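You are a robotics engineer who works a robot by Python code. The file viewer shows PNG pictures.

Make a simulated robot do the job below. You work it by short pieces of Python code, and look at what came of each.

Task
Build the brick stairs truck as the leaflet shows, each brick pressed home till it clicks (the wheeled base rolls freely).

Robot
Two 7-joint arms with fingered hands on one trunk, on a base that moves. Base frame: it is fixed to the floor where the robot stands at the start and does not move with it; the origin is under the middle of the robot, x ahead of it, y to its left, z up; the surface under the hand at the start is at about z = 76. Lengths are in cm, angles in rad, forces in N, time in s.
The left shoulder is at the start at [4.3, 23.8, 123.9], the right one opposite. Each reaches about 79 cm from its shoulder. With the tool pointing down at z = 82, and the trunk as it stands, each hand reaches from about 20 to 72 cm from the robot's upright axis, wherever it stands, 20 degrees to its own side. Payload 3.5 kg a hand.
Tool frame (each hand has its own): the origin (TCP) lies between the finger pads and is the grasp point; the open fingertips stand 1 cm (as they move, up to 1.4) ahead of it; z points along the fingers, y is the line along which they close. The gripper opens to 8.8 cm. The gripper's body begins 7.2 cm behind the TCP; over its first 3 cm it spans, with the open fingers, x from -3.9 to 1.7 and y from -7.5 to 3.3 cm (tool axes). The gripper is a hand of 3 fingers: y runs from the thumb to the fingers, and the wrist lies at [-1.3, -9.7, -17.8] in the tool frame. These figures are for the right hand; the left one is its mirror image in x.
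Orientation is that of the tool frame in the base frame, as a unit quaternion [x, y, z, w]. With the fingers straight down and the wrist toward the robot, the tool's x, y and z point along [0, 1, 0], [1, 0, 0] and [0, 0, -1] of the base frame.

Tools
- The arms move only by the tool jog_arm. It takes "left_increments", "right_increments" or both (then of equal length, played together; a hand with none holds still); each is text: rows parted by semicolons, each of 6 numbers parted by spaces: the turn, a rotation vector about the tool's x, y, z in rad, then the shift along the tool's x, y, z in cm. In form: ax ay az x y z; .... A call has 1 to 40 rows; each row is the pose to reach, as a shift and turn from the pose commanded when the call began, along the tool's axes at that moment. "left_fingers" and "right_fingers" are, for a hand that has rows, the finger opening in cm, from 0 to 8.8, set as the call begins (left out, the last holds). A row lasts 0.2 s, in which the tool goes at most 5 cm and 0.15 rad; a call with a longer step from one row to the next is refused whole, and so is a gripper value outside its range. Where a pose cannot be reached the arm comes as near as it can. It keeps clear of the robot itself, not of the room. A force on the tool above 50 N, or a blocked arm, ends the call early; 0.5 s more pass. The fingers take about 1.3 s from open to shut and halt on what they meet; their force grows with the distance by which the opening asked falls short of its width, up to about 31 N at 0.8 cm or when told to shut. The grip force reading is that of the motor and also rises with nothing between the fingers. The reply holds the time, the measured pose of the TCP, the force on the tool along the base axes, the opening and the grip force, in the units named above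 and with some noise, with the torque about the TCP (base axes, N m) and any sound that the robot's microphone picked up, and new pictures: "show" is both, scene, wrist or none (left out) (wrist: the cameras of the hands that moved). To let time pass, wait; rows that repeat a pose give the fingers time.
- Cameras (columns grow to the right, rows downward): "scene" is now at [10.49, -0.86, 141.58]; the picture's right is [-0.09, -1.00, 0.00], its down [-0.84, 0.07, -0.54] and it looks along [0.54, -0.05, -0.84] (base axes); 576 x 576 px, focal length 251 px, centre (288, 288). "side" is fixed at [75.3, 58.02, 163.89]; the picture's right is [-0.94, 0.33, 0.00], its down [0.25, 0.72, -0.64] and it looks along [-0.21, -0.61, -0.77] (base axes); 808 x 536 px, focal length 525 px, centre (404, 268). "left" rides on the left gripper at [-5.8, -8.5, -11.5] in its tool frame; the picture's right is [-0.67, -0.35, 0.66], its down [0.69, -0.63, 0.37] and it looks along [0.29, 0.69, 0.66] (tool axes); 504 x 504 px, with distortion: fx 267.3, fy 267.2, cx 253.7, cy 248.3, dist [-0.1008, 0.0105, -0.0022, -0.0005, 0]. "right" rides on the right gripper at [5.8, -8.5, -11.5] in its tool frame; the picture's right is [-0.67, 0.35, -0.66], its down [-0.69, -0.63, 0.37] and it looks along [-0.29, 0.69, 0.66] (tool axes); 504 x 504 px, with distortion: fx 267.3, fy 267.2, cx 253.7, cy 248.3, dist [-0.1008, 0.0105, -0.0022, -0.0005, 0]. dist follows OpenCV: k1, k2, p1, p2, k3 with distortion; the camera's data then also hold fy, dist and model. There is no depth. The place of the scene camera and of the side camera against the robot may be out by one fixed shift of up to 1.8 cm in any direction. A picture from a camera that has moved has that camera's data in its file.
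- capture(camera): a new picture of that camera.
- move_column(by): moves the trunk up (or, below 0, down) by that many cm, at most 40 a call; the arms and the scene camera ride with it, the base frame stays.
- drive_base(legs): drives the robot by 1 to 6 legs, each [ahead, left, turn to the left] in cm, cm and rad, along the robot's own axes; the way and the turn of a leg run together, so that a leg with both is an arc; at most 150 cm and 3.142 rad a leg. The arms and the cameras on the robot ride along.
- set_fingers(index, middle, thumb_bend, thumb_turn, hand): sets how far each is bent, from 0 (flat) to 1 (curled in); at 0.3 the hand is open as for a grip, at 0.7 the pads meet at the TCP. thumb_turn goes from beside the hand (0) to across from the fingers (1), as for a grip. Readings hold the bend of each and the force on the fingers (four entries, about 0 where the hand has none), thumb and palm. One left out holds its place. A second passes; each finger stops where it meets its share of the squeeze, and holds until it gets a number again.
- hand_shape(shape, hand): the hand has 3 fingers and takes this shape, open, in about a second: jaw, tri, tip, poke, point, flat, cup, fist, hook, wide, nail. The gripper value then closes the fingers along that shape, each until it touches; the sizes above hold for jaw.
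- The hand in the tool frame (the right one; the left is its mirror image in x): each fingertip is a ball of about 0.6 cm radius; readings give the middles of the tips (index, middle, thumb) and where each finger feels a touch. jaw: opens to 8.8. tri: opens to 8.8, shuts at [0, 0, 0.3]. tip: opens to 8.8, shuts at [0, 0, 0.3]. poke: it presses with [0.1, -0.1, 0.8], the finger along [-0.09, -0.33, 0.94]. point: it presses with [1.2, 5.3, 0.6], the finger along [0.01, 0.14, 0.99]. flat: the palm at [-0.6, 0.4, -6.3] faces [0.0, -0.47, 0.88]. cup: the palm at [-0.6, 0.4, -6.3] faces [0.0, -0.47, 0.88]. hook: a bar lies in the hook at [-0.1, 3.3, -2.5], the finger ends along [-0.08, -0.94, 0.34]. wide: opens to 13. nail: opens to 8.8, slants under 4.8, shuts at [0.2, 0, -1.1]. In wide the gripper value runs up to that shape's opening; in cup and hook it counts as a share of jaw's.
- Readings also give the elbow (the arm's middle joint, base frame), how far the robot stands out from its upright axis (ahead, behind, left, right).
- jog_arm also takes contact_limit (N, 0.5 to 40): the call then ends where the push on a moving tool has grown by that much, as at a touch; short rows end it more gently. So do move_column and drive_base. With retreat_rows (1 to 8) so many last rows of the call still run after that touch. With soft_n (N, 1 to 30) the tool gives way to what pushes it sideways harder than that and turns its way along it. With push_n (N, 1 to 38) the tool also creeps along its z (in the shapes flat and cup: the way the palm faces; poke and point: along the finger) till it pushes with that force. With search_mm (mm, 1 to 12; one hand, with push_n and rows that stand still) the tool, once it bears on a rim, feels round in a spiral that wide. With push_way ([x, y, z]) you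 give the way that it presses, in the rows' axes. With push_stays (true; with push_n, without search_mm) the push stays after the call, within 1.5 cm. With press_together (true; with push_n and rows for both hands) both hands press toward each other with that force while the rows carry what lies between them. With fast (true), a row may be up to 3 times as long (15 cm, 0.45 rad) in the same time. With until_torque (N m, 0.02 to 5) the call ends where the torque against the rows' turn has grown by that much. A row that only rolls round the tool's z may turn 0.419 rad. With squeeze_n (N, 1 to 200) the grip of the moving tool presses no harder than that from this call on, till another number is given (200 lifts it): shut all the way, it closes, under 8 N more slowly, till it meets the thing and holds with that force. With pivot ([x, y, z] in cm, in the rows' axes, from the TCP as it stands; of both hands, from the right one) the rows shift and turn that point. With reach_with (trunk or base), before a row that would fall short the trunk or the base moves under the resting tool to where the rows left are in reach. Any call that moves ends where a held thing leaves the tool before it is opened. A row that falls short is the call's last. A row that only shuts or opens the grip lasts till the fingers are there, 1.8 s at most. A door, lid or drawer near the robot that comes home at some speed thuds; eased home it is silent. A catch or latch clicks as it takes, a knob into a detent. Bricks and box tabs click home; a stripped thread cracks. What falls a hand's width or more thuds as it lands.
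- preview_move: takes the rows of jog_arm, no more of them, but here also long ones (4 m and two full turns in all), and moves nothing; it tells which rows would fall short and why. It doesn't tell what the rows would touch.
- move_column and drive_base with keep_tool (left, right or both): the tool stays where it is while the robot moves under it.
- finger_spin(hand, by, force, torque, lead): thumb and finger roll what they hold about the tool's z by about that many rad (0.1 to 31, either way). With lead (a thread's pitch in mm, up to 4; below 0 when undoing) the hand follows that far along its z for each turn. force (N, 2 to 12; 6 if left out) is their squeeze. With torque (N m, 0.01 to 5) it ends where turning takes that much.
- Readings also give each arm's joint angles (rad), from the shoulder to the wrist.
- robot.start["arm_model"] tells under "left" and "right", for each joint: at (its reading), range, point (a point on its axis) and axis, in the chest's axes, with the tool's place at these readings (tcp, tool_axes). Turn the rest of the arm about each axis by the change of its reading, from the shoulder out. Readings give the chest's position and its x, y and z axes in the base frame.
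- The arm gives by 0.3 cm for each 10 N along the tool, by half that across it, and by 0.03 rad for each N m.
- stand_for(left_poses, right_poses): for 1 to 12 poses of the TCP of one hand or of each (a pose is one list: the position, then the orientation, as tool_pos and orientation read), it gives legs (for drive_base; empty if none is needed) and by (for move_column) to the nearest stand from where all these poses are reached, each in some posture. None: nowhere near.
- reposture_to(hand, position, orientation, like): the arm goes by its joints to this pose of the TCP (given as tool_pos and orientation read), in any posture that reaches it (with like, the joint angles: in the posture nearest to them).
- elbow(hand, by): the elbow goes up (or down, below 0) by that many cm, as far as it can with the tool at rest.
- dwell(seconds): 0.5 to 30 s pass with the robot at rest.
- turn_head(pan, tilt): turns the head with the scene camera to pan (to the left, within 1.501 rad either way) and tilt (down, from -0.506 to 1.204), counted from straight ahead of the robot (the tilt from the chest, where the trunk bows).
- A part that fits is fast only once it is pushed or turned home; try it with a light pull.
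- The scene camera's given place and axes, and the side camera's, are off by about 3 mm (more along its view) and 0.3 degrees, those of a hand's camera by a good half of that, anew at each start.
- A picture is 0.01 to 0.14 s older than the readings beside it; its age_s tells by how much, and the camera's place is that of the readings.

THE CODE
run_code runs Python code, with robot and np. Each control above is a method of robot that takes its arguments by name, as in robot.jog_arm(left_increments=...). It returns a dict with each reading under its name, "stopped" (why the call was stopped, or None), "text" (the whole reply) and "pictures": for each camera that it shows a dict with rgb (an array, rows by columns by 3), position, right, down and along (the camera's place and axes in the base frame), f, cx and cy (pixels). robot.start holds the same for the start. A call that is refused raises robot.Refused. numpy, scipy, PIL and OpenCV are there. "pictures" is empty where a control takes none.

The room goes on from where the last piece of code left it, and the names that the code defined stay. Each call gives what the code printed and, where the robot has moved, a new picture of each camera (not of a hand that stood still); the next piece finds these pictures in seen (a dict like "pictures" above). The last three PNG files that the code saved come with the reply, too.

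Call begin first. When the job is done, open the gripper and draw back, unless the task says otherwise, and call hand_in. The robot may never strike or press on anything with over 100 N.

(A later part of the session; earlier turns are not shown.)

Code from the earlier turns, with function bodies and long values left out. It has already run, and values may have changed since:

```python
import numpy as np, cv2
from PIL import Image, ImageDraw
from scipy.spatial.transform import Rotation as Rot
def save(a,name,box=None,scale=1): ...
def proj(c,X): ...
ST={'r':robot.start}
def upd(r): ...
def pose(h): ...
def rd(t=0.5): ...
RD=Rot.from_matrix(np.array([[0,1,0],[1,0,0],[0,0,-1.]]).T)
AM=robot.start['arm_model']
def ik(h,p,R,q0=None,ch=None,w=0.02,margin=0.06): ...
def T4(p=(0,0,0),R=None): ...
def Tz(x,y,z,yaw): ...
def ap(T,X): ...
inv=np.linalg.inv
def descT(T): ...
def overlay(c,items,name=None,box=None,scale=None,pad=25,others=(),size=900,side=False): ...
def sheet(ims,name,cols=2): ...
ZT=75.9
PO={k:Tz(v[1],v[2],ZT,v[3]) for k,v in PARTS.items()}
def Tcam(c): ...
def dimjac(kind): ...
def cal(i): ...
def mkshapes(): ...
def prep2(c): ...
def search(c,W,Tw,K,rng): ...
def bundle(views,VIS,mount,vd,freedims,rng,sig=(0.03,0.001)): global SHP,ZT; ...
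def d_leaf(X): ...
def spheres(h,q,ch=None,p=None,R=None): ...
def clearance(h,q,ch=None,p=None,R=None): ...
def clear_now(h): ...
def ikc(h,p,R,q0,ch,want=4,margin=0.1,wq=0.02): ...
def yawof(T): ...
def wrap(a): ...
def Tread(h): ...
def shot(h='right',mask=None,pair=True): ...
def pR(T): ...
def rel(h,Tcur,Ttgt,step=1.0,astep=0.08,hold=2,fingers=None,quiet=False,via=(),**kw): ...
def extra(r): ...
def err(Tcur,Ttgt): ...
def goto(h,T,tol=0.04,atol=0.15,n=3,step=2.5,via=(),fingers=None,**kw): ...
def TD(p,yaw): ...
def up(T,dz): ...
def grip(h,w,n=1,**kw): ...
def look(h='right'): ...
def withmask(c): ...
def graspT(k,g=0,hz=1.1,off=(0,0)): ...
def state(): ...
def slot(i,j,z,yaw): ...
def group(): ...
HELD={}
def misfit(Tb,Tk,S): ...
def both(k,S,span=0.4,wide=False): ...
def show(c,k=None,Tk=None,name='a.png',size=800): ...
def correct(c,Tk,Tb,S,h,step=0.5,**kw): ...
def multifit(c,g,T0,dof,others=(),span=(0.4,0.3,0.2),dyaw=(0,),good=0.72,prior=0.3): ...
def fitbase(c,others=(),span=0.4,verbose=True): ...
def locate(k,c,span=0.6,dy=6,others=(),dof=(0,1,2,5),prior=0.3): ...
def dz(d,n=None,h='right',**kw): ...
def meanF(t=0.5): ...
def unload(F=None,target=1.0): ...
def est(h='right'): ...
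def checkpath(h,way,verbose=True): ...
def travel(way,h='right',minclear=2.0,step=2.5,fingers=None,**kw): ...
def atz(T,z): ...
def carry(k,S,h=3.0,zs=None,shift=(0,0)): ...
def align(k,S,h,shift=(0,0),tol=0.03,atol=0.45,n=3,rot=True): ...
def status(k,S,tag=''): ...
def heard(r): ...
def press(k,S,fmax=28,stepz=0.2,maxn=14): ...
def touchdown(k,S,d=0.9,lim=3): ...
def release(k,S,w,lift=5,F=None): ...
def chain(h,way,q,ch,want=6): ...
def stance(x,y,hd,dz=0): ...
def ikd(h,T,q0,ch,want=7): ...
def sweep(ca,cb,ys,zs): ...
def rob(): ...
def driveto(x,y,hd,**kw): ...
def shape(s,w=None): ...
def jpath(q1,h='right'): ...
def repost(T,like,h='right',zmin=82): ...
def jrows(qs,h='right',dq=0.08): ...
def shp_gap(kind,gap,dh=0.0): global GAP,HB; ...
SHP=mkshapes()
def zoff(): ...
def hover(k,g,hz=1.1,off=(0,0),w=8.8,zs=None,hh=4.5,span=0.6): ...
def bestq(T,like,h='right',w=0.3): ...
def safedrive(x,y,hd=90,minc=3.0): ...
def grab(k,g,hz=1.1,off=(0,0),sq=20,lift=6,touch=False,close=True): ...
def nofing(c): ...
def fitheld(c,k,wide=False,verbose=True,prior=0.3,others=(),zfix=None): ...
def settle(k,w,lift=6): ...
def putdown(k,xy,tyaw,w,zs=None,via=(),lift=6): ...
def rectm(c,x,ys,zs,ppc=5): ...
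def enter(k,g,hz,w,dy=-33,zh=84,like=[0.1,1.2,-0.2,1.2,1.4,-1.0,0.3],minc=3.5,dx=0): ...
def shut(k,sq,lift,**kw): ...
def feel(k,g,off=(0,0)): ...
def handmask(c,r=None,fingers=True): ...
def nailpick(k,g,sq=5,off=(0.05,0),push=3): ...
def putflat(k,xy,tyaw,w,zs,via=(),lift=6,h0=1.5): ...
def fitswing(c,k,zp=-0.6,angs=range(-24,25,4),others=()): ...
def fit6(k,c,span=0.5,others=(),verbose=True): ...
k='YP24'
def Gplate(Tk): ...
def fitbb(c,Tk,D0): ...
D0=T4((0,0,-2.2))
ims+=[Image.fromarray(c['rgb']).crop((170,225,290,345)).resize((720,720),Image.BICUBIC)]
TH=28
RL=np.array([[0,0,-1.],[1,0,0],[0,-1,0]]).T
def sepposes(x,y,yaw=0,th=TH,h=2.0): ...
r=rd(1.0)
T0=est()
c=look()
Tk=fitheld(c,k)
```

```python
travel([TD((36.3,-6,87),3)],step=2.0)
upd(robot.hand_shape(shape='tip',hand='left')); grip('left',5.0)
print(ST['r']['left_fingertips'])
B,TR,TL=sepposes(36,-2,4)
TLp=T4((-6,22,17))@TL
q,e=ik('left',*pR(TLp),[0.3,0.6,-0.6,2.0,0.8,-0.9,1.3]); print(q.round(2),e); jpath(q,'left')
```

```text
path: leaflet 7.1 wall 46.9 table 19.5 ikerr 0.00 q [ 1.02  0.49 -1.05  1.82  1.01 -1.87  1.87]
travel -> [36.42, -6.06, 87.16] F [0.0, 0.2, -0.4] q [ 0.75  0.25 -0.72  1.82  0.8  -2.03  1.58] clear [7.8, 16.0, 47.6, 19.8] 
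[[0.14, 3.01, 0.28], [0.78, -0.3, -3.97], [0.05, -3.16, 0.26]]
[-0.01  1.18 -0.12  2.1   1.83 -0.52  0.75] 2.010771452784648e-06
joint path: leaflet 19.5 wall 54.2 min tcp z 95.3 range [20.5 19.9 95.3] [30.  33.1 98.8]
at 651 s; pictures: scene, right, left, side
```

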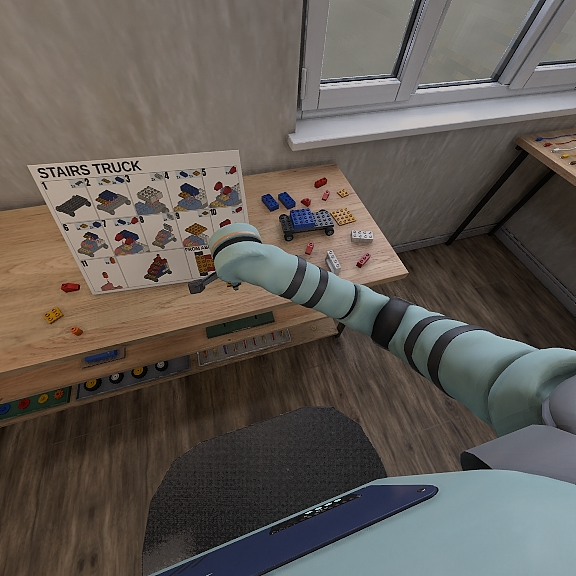

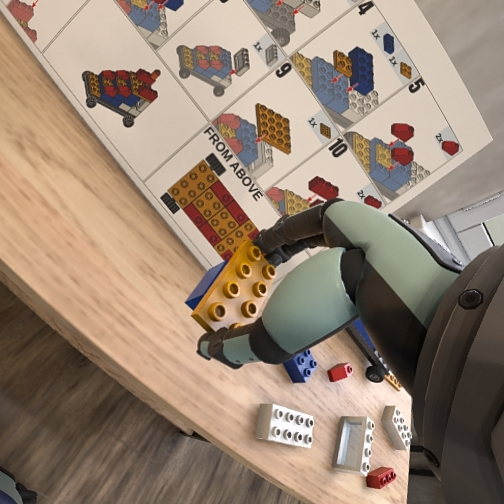

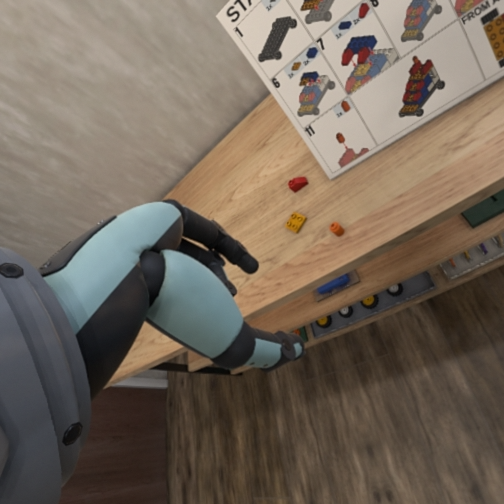

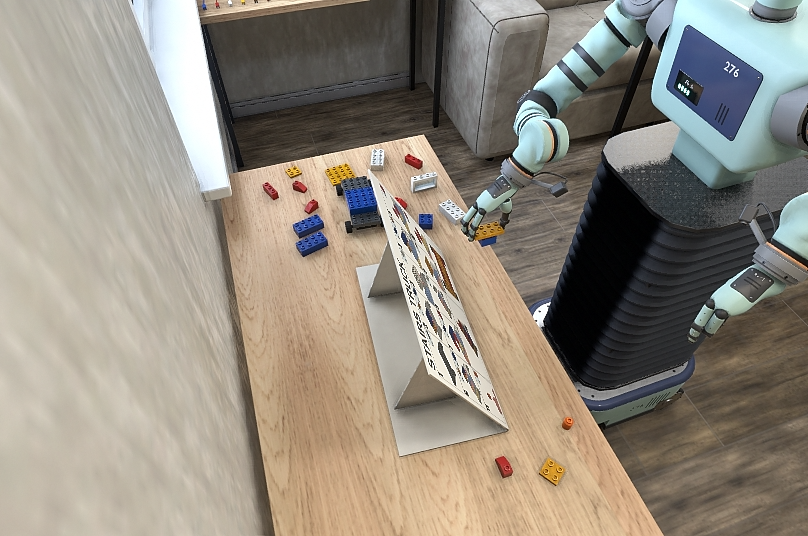

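```python
repost(TLp,q,'left')
r=upd(robot.move_column(by=-5)); print(r['right_tool_pos'],r['left_tool_pos'],extra(r))
c=look(); Tk=fitheld(c,k)
Tk_t=B@T4((0,0,2.3)); TRt=Tk_t@inv(HELD[k])
travel([up(TRt,1.5),TRt],step=1.5)
c=look(); Tk=fitheld(c,k); DB=fitbb(c,Tk,D0)
TLa=TL@T4((0,0,-7))
print(checkpath('left',[up(TLa,5),TLa]))
```

```text
target q [-0.01  1.18 -0.12  2.1   1.83 -0.52  0.75] e 0.00
joint path: leaflet 19.5 wall 54.2 min tcp z 95.3 range [20.5 19.9 95.3] [30.  33.1 98.8]
[29.95, 19.74, 95.88] [-0.023, 1.187, -0.119, 2.103, 1.855, -0.518, 0.726] None []
[36.28, -6.08, 82.01] [29.83, 19.9, 90.86] []
held YP24 in tool [0.068 0.326 0.563] up [-0.054  0.001 -0.999] change [ 0.049  0.043 -0.053] [ 2.39 -1.05 -0.28] q 0.79
path: leaflet 4.9 wall 47.9 table 11.0 ikerr 0.00 q [ 0.58  0.28 -0.59  1.91  0.74 -1.52  1.37]
travel -> [35.91, -3.51, 80.39] F [-0.8, -0.7, -0.5] q [ 0.62  0.35 -0.65  1.93  0.75 -1.5   1.44] clear [4.9, 16.0, 48.0, 11.2] 
held YP24 in tool [0.053 0.322 0.536] up [-0.052  0.007 -0.999] change [-0.004 -0.014  0.027] [-0.13  0.34  0.28] q 0.83
  BB1 in plate p=[ 0.046 -0.093 -2.384] yaw=0.49 pitch=0.97 roll=-1.35 q 0.97 abs z 1.90
path: leaflet 6.5 wall 48.6 table 6.3 ikerr 0.00 q [ 0.37  0.75 -0.57  1.96  0.88 -0.54  1.38]
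[np.float64(6.5149536115992), np.float64(48.641201981031344), np.float64(6.3380608984154065), np.float64(0.0006060707449309803)]
at 657 s; pictures: scene, right, left, side
```

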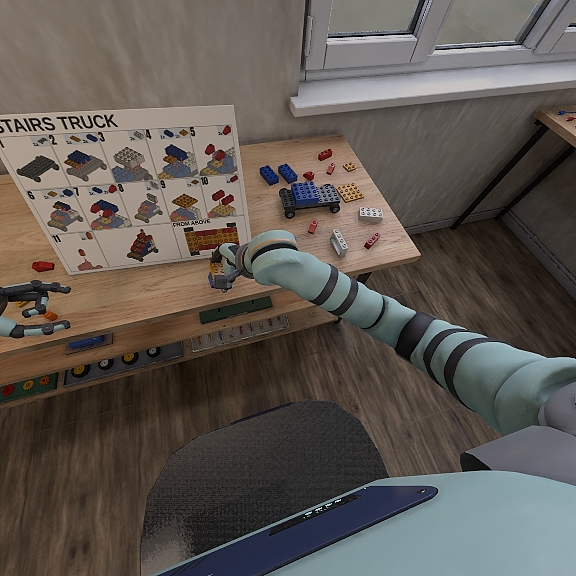

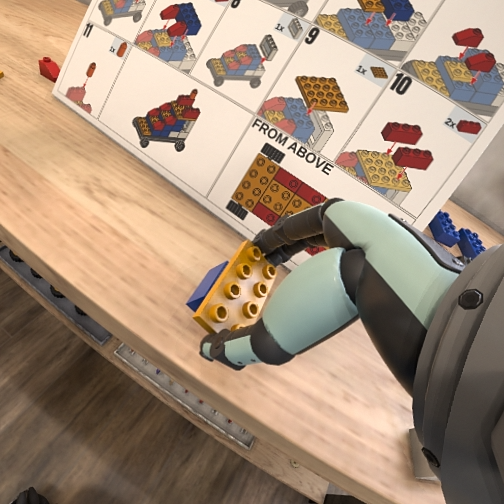

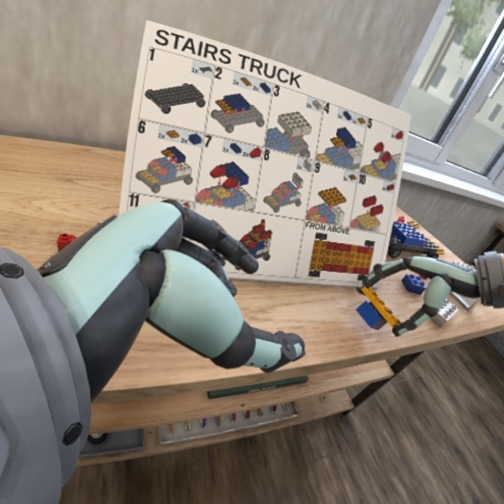

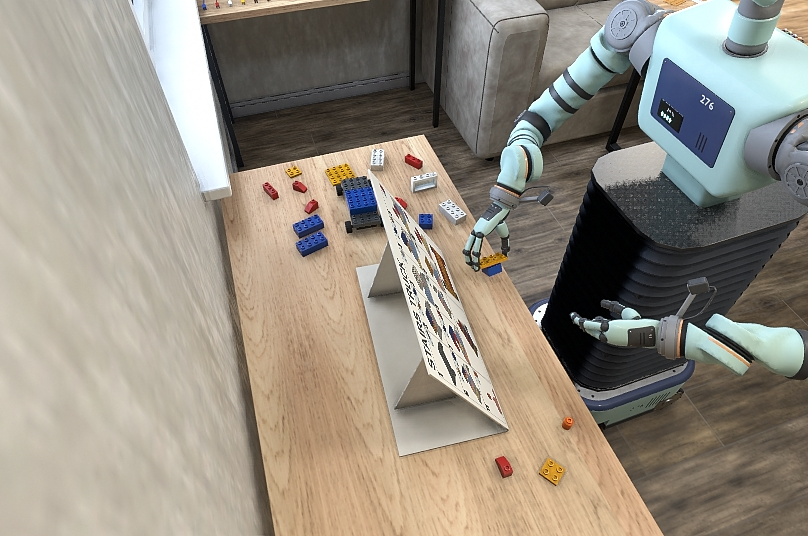

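```python
grip('left',4.5)
Bb=Tk@T4((0.03,-0.04,-2.3))
TL=Bb@T4((0,0,0.85))@T4(R=RL)@T4((-0.08,0,-0.28))
TLa=TL@T4((0,0,-7))
travel([up(TLa,4),TLa],h='left')
travel([TL@T4((0,0,-3))],h='left',step=1.0,contact_limit=3)
c=look(); Tk=fitheld(c,k); cl=shot('left')
def marktips(c,h,im,box,sc):
    d=ImageDraw.Draw(im); P_=ap(Tread(h),np.array(ST['r'][h+'_fingertips']))
    for u,v in (proj(c,P_)+0.5-box[:2])*sc: d.ellipse((u-4,v-4,u+4,v+4),outline=(255,0,0),width=2)
Bb=Tk@T4((0.03,-0.04,-2.3))
box=np.array([110,190,310,390]); i1=overlay(c,[(SHP['p24'],Tk),(SHP['b22'],Bb)],box=box,scale=3.5); marktips(c,'left',i1,box,3.5)
box=np.array([210,200,410,400]); i2=overlay(cl,[(SHP['p24'],Tk),(SHP['b22'],Bb)],box=box,scale=3.5); marktips(cl,'left',i2,box,3.5)
sheet([i1,i2],'a.png')
print(ap(inv(Bb)@Tread('left'),np.array(ST['r']['left_fingertips'])))
```

```text
path: leaflet 6.5 wall 48.6 table 6.4 ikerr 0.00 q [ 0.34  0.69 -0.51  1.96  0.91 -0.59  1.32]
travel -> [35.64, 3.98, 82.08] F [0.0, -0.3, -0.3] q [ 0.33  0.7  -0.51  1.97  0.91 -0.59  1.33] clear [6.5, 16.0, 48.6, 6.6] 
path: leaflet 5.0 wall 48.3 table 4.5 ikerr 0.00 q [ 0.37  0.59 -0.58  1.89  0.77 -0.58  1.38]
travel -> [36.15, 0.2, 79.91] F [-1.2, 0.3, 0.0] q [ 0.35  0.56 -0.54  1.9   0.81 -0.6   1.32] clear [4.7, 16.0, 48.1, 4.5] 
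held YP24 in tool [0.048 0.329 0.544] up [-0.052  0.005 -0.999] change [ 0.008 -0.005 -0.008] [ 0.03 -0.1   0.05] q 0.82
[[ 3.045  2.758  0.628]
 [-0.169  6.926 -0.176]
 [-2.725  2.854  0.578]]
at 663 s; pictures: scene, left, side, a.png
```

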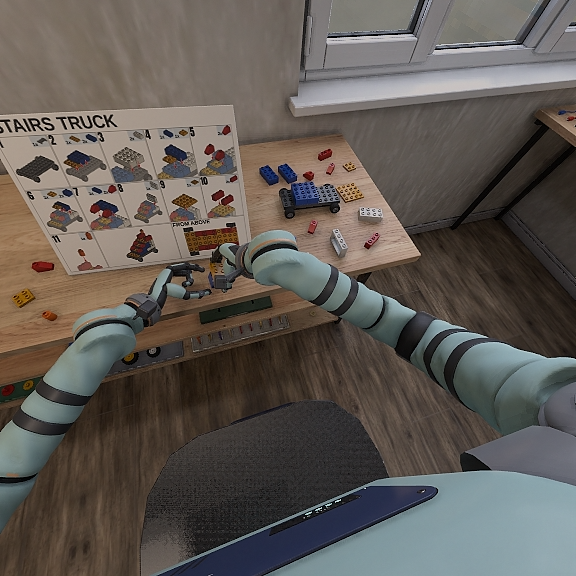

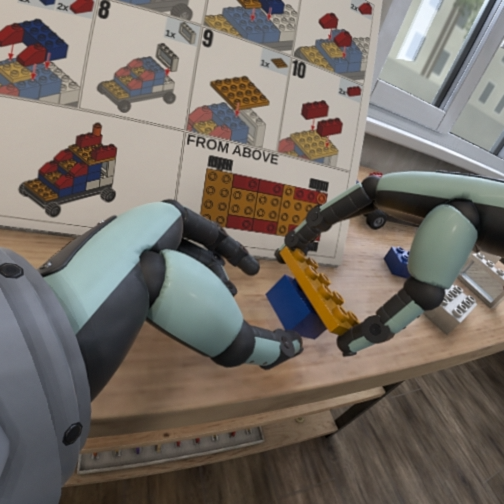

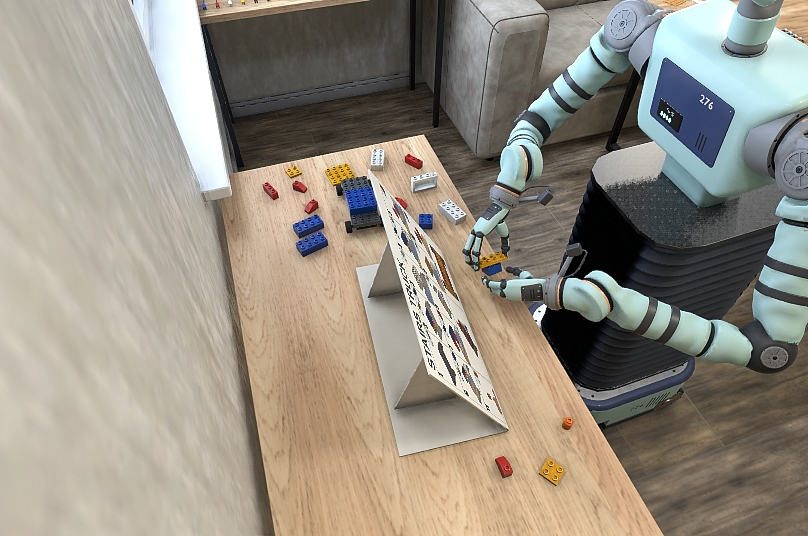

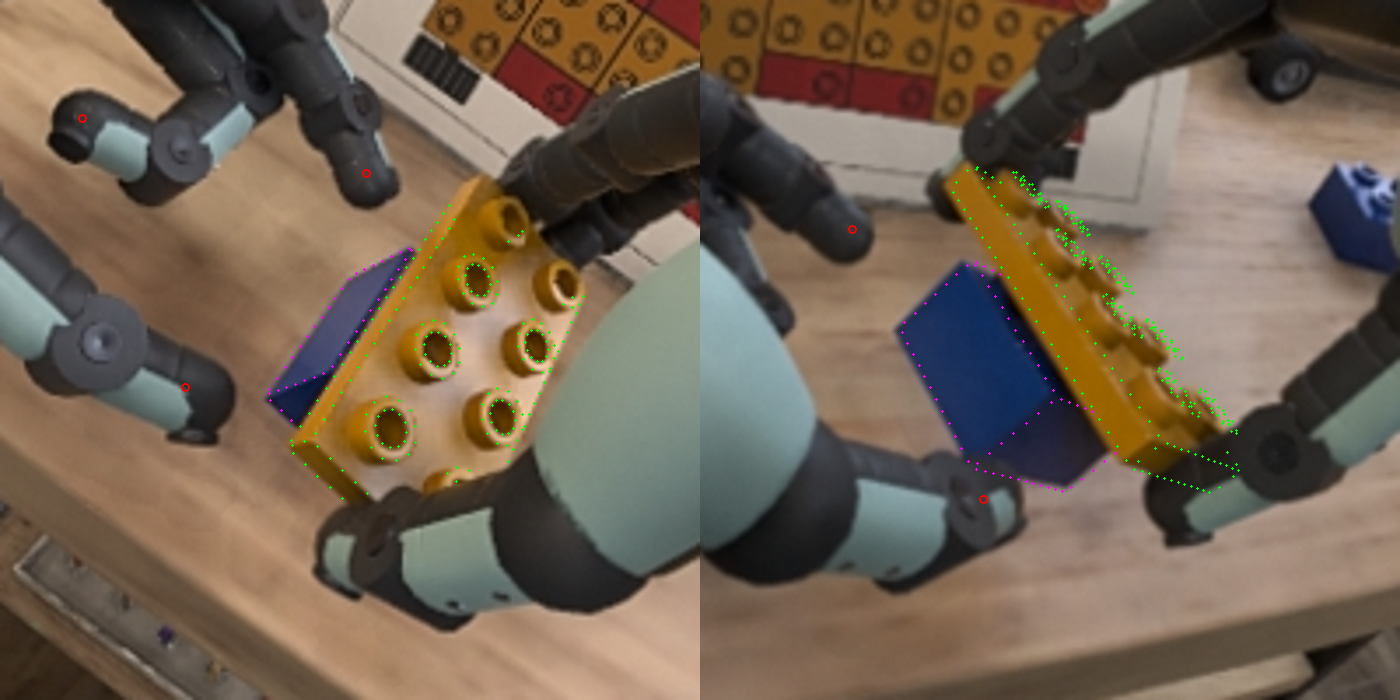

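```python
pair=[(SHP['p24'],np.eye(4)),(SHP['b22'],T4((0.03,-0.04,-2.25)))]
def leftrel():
    cl=shot('left'); c=look(); Tk=fitheld(c,k,verbose=False)
    Tl,q=multifit(cl,pair,Tk,(0,1,2),span=(0.3,0.3,0.3))
    Ba=Tl@T4((0.03,-0.04,-2.25)); Bb=Tk@T4((0.03,-0.04,-2.25))
    a=inv(Ba)@cl['tool']; b=inv(Bb)@Tread('left'); print('left tcp in brick: cam',a[:3,3],'q %.2f'%q,'readings',b[:3,3])
    a[:3,3]=(a[:3,3]+b[:3,3])/2; return a,cl,c
want=T4((0,0,0.85))@T4(R=RL)@T4((-0.08,0,-0.28))
for d in (-2.0,0):
    a,cl,c=leftrel(); r=rel('left',a,want@T4((0,0,d)),step=0.4,contact_limit=2.5,quiet=True); print(r['stopped'],r['left_ft_force'])
    assert not r['stopped']
a,cl,c=leftrel()
print(ap(a,np.array(ST['r']['left_fingertips'])))
sheet([Image.fromarray(c['rgb']).crop((110,190,310,390)).resize((700,700),Image.BICUBIC),Image.fromarray(cl['rgb']).crop((190,200,390,400)).resize((700,700),Image.BICUBIC)],'a.png')
```

```text
left tcp in brick: cam [0.023 3.078 0.682] q 0.47 readings [0.165 3.085 0.57 ]
None [-0.2, -0.3, 0.1]
left tcp in brick: cam [-0.002  2.246  0.947] q 0.49 readings [0.088 2.305 0.803]
None [-0.3, -0.5, 0.5]
left tcp in brick: cam [-0.089  0.356  1.029] q 0.54 readings [0.021 0.381 0.976]
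[[ 2.845  0.035  1.015]
 [-0.358  4.213  0.221]
 [-2.924  0.143  0.947]]
at 665 s; pictures: scene, left, side, a.png
```

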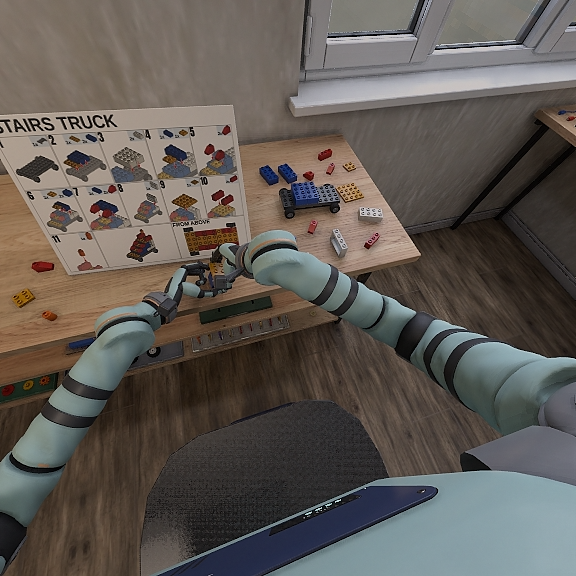

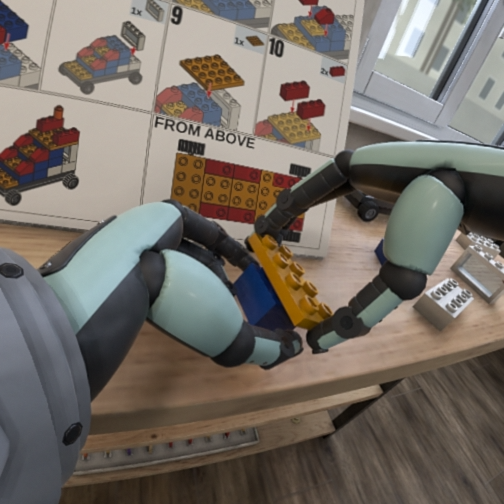

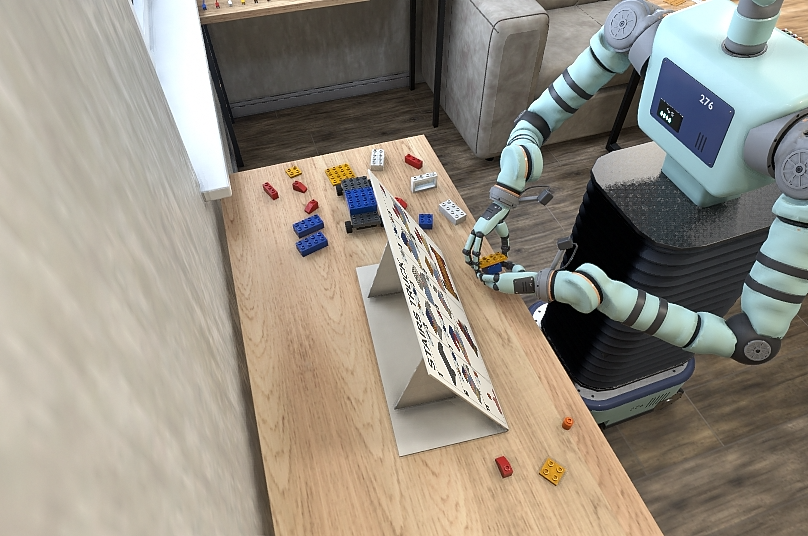

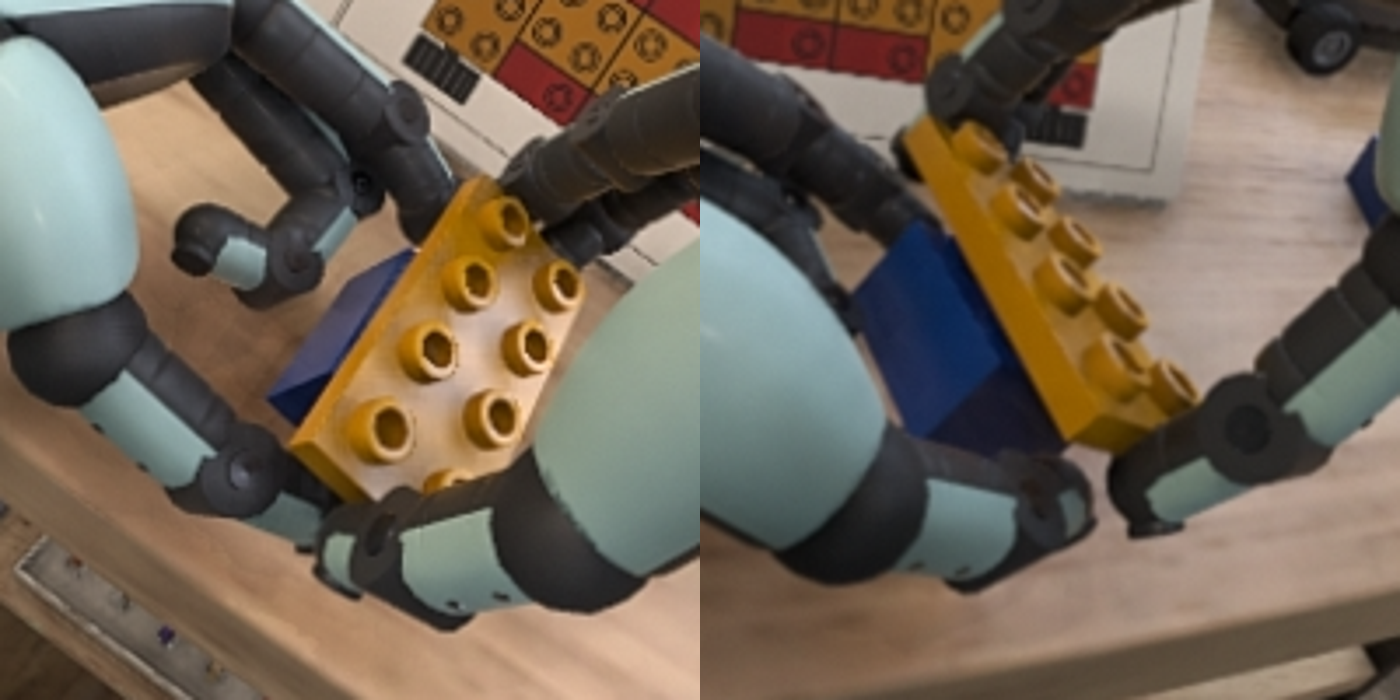

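```python
grip('left',0,squeeze_n=10)
for i in range(8):
    r=rd(0.5)
    if r['left_finger forces'][4]>7.5: break
print(r['left_width'],r['left_finger forces'],r.get('left_touch'),r['left_mean force'],r['right_mean force'])
c=look(); Tk=fitheld(c,k)
if r['left_finger forces'][4]>6 and r['left_width']>2.7:
    for i in range(6):
        dz(-0.15,2); r=rd(0.5); Rr=pose('right')[1]
        Fr=Rr.inv().apply(r['right_mean force']); print(i,'F tool',Fr.round(2),'L',r['left_mean force'],r['left_finger forces'],r['right_finger forces'],extra(r))
        c=look(); Tk=fitheld(c,k)
        if abs(Fr[2])>9: break
cl=shot('left')
sheet([Image.fromarray(c['rgb']).crop((110,190,310,390)).resize((700,700),Image.BICUBIC),Image.fromarray(cl['rgb']).crop((190,200,390,400)).resize((700,700),Image.BICUBIC)],'a.png')
```

```text
2.34 [9.9, 0.0, 0.0, 0.1, 9.3, 0.0] [[-0.05, 1.35, 0.41], None, [-0.05, -1.8, 0.33]] [0.55, -0.1, 0.09] [-0.58, -0.42, -0.07]
held YP24 in tool [0.086 0.262 0.539] up [-0.02  0.01 -1.  ] change [-0.059  0.034 -0.005] [-2.02  0.22 -0.17] q 0.79
at 667 s; pictures: scene, left, side, a.png
```

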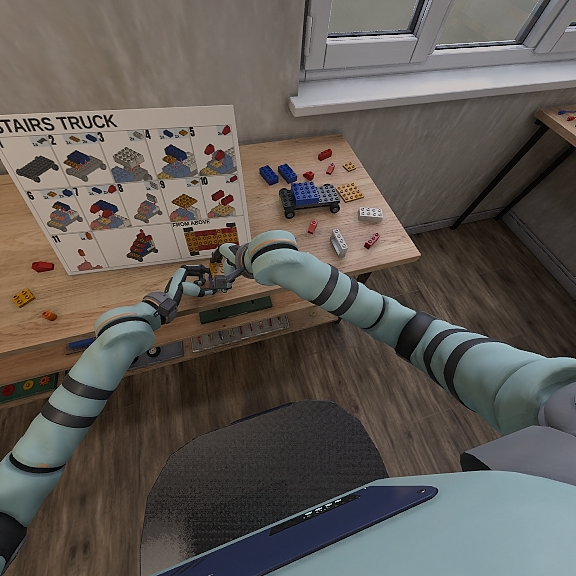

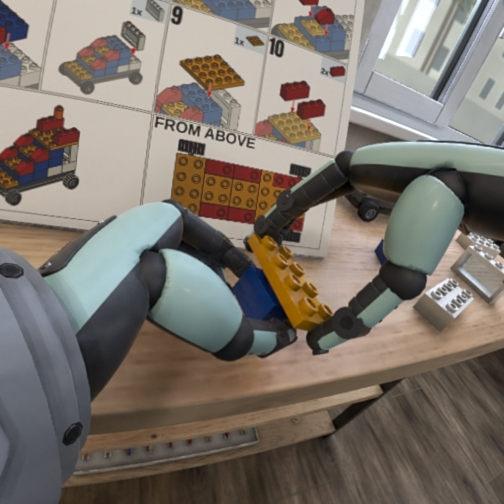

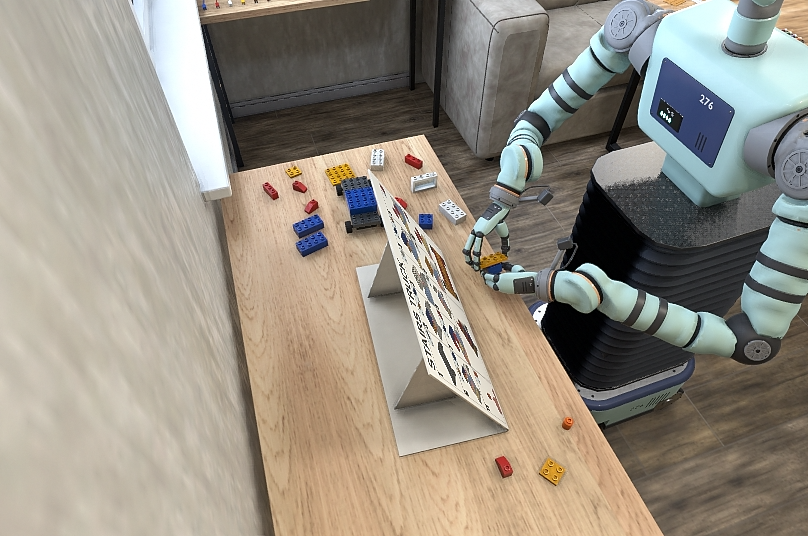

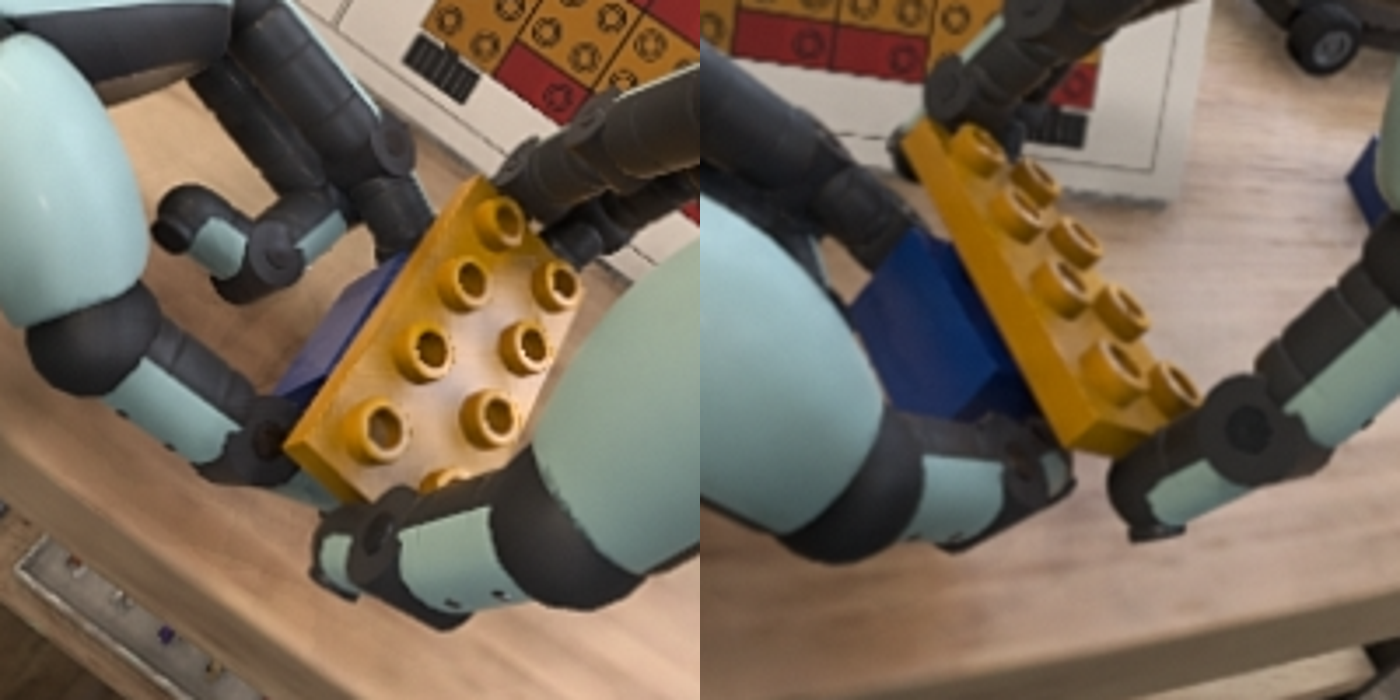

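```python
for i in range(6):
    dz(-0.15,2); r=rd(0.5); Rr=pose('right')[1]
    Fr=Rr.inv().apply(r['right_mean force']); print(i,'F tool',Fr.round(2),'L',r['left_mean force'],r['left_finger forces'],r['right_finger forces'],extra(r))
    c=look(); Tk=fitheld(c,k)
    if abs(Fr[2])>9: break
cl=shot('left')
sheet([Image.fromarray(c['rgb']).crop((110,190,310,390)).resize((700,700),Image.BICUBIC),Image.fromarray(cl['rgb']).crop((190,200,390,400)).resize((700,700),Image.BICUBIC)],'a.png')
```

```text
0 F tool [ 0.18 -0.15  0.67] L [0.14, -0.45, 0.96] [9.8, 0.0, 0.0, 0.1, 10.0, 0.0] [3.7, 12.1, 0.1, 0.0, 15.6, 0.0] []
held YP24 in tool [0.1   0.27  0.551] up [-0.03   0.008 -1.   ] change [ 0.007  0.014 -0.013] [ 0.54 -0.12 -0.17] q 0.78
1 F tool [-0.12  0.14  0.16] L [0.22, 0.2, 0.31] [10.6, 0.0, 0.0, 0.0, 10.8, 0.1] [3.8, 11.9, 0.0, 0.0, 15.7, 0.1] []
held YP24 in tool [0.082 0.267 0.549] up [-0.01   0.012 -1.   ] change [-0.002 -0.018  0.003] [-1.14  0.21 -0.15] q 0.76
2 F tool [ 0.15 -0.04  0.  ] L [0.14, -0.05, -0.07] [9.8, 0.0, 0.1, 0.1, 9.9, 0.0] [3.7, 11.9, 0.0, 0.1, 15.7, 0.0] []
held YP24 in tool [0.073 0.281 0.565] up [-0.007  0.011 -1.   ] change [ 0.015 -0.008 -0.016] [-0.18 -0.09 -0.1 ] q 0.75
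3 F tool [-0.25 -0.21  0.4 ] L [0.1, -0.04, -0.26] [9.7, 0.1, 0.1, 0.0, 9.6, 0.0] [3.7, 11.9, 0.1, 0.1, 15.7, 0.0] []
held YP24 in tool [0.077 0.274 0.558] up [-0.007  0.012 -1.   ] change [-0.008  0.003  0.008] [ 0.05  0.08 -0.  ] q 0.76
4 F tool [ 0.12  0.34 -0.06] L [-0.08, 0.1, -0.04] [10.0, 0.0, 0.0, 0.0, 9.9, 0.0] [3.7, 11.9, 0.0, 0.0, 15.7, 0.0] []
held YP24 in tool [0.081 0.267 0.55 ] up [-0.008  0.013 -1.   ] change [-0.007  0.004  0.008] [0.03 0.04 0.  ] q 0.74
5 F tool [-0.15 -0.11  0.15] L [0.07, 0.41, 0.16] [9.9, 0.1, 0.0, 0.0, 9.9, 0.0] [3.7, 11.9, 0.1, 0.0, 15.6, 0.1] []
held YP24 in tool [0.078 0.272 0.556] up [-0.008  0.012 -1.   ] change [ 0.005 -0.003 -0.006] [-0.   -0.04 -0.  ] q 0.76
at 676 s; pictures: scene, right, side, a.png
```

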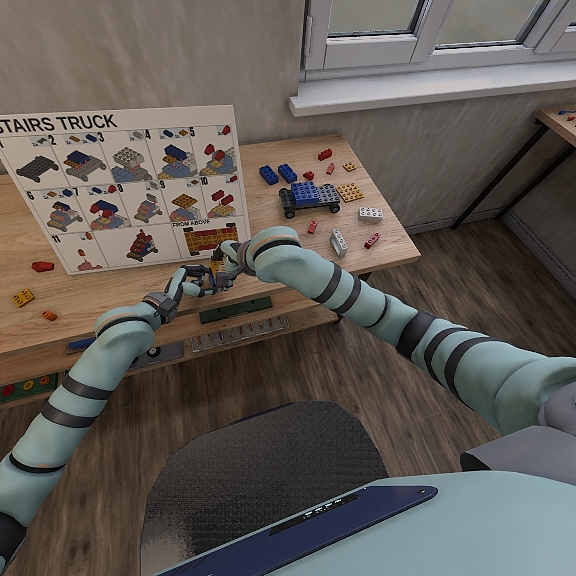

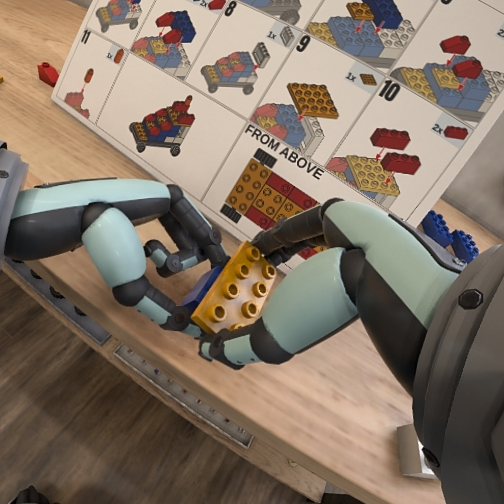

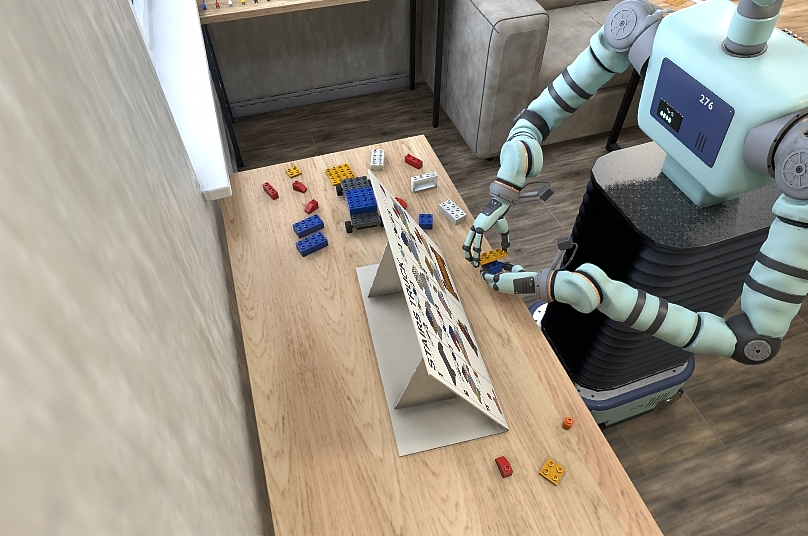

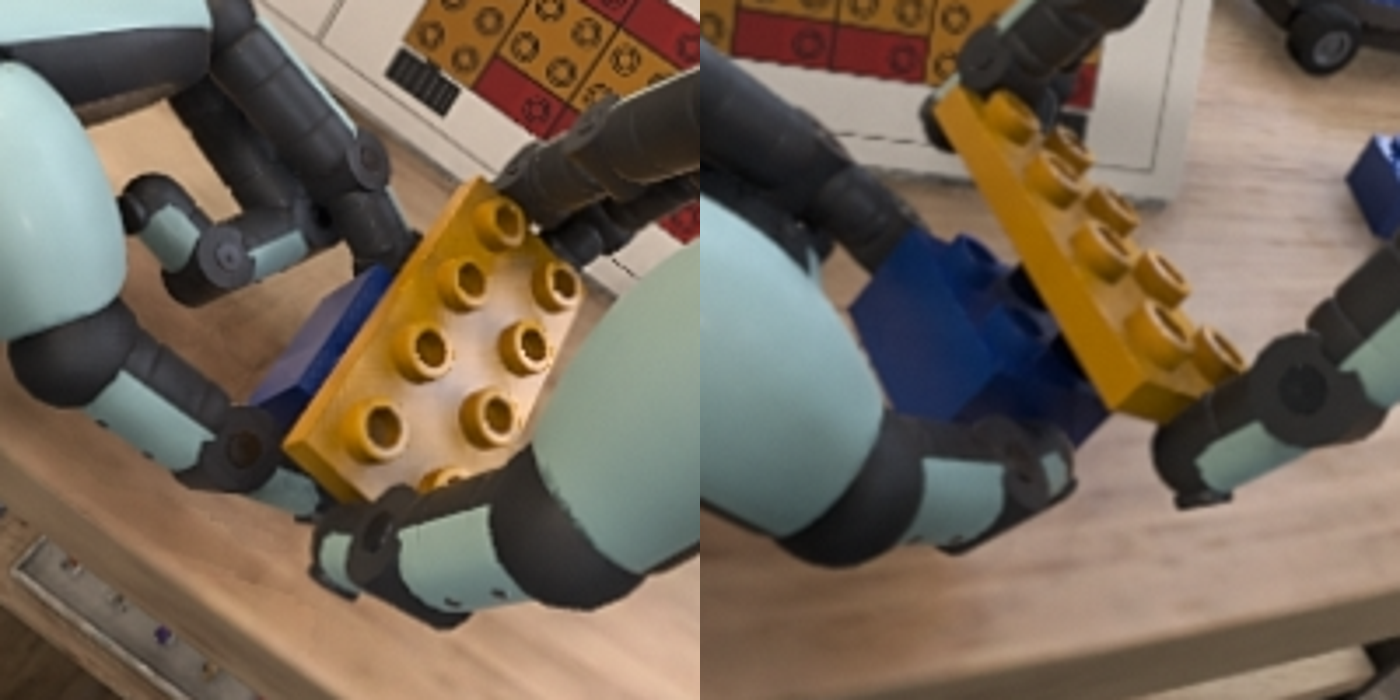

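```python
dz(-3,4)
travel([TD((37,-20,86),0)],step=2.0)
TLc=Tread('left')
r=rel('left',TLc,T4((1.0,-2,0))@TLc,step=1.0,quiet=True)
for i in range(3):
    TLc=Tread('left'); h=TLc[2,3]-ZT
    if h<1.2: break
    r=rel('left',TLc,T4((0,0.25*(i>0),1.1-h))@TLc,step=0.15,contact_limit=2.5,quiet=True); r=rd(0.5); print('h %.2f'%(r['left_tool_pos'][2]-ZT),r['left_mean force'],r['left_finger forces'],r.get('left_touch'))
cl=shot('left'); save(cl['rgb'],'a.png',box=(170,200,370,400),scale=3.5)
print(clear_now('left'))
```

```text
path: leaflet 6.1 wall 47.0 table 16.2 ikerr 0.00 q [ 0.72  0.68 -0.54  2.12  1.12 -2.06  1.61]
travel -> [36.97, -19.83, 86.02] F [1.0, -0.5, -0.1] q [ 0.7   0.62 -0.5   2.13  1.13 -2.14  1.61] clear [8.9, 16.0, 47.0, 18.7] 
  >> ["stopped in row 13 (left hand): the force on the tool changed by as much as was asked; the commanded pose now lies on the row's line, as far along as the tool got"]
h 1.47 [0.27, 0.42, 1.37] [10.1, 0.1, 0.1, 0.0, 10.4, 0.0] [[0.01, 1.3, 0.32], None, [-0.01, -1.97, 0.24]]
  >> ["stopped in row 4 (left hand): the force on the tool changed by as much as was asked; the commanded pose now lies on the row's line, as far along as the tool got"]
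h 1.53 [0.23, -0.19, 1.7] [10.1, 0.1, 0.0, 0.1, 10.1, 0.0] [[0.02, 1.27, 0.33], None, [0.03, -1.91, 0.17]]
  >> ["stopped in row 3 (left hand): the force on the tool changed by as much as was asked; the commanded pose now lies on the row's line, as far along as the tool got"]
h 1.33 [-0.75, 0.55, 2.77] [10.0, 0.0, 0.0, 0.1, 10.9, 0.0] [[0.01, 1.3, 0.29], None, [-0.05, -1.93, 0.21]]
(np.float64(2.1), 16, np.float64(47.1), np.float64(1.6))
at 689 s; pictures: scene, right, left, side, a.png
```

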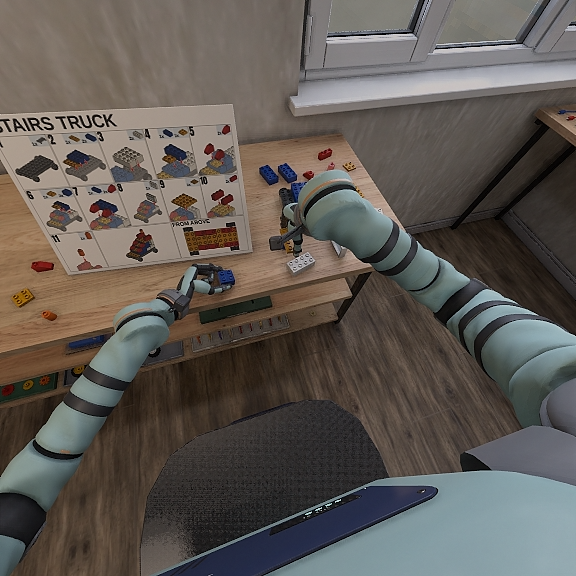

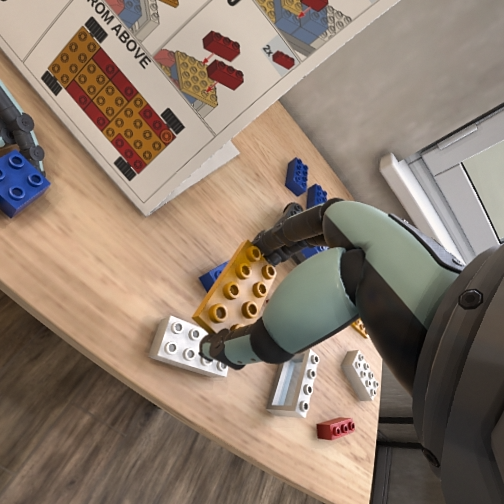

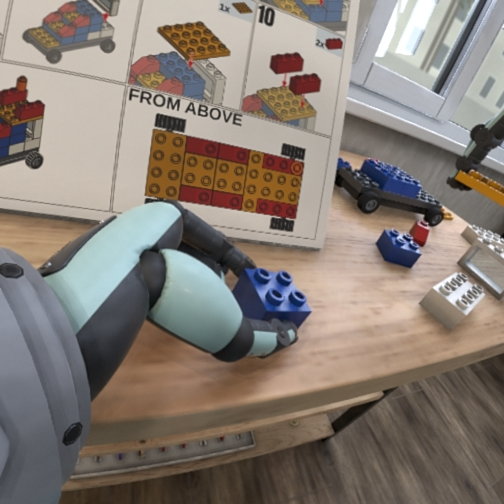

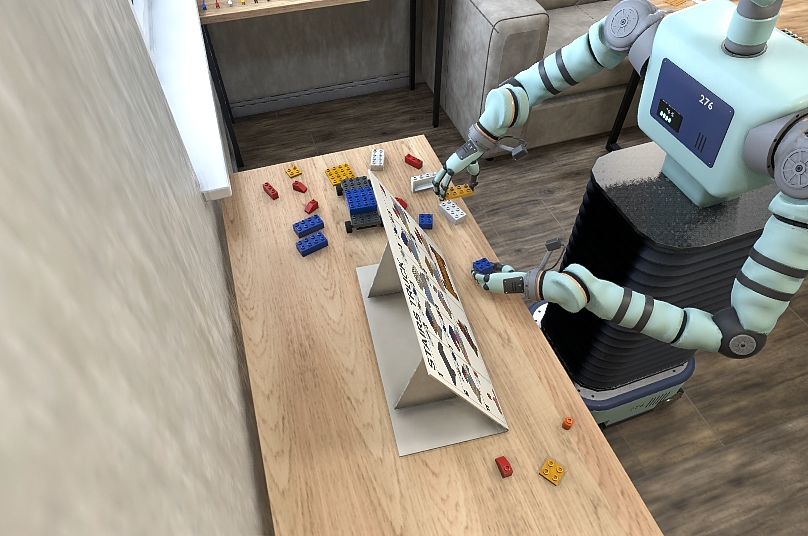

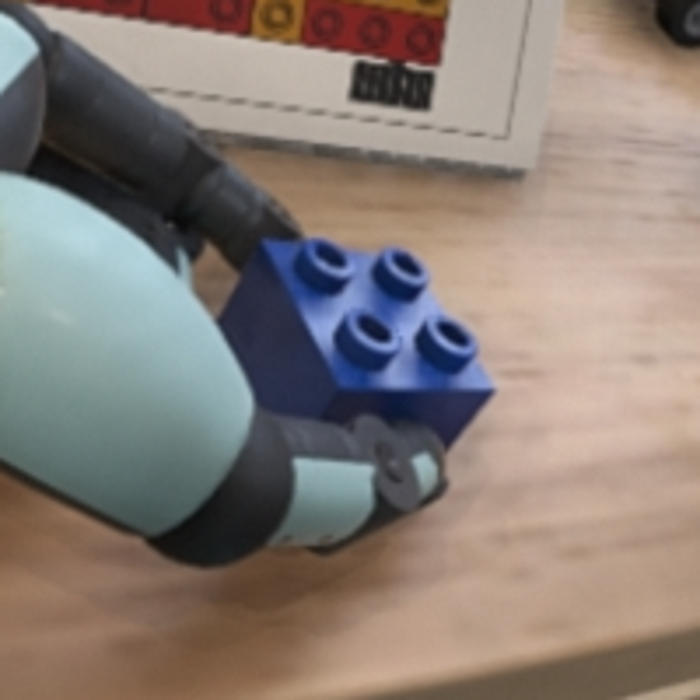

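```python
grip('left',3.7,3); r=rd(0.5); print(r['left_finger forces'],r['left_mean force'])
TLc=Tread('left'); rel('left',TLc,TLc@T4((0,0,-4)),step=0.7,quiet=True)
TLc=Tread('left'); travel([T4((-3,8,8))@TLc,T4((-12,26,14))@TLc],h='left')
c=look(); PO['BB1']=Tz(37,-4.3,ZT,4)
print(ST['r']['left_elbow'],ST['r']['stands out'])
```

```text
[0.1, 0.1, 0.0, 0.0, 0.0, 0.0] [-0.18, -0.29, -0.07]
path: leaflet 7.1 wall 48.8 table 7.4 ikerr 0.00 q [-0.41  1.16  0.35  2.21  2.17 -0.66  0.51]
travel -> [24.88, 25.12, 92.93] F [0.3, -1.2, -1.0] q [-0.45  1.2   0.33  2.21  2.22 -0.61  0.43] clear [23.2, 16.0, 59.4, 50.0] 
[-14.06, 47.83, 103.42] [55.4, 26.0, 59.3, 45.1]
at 696 s; pictures: scene, left, side
```

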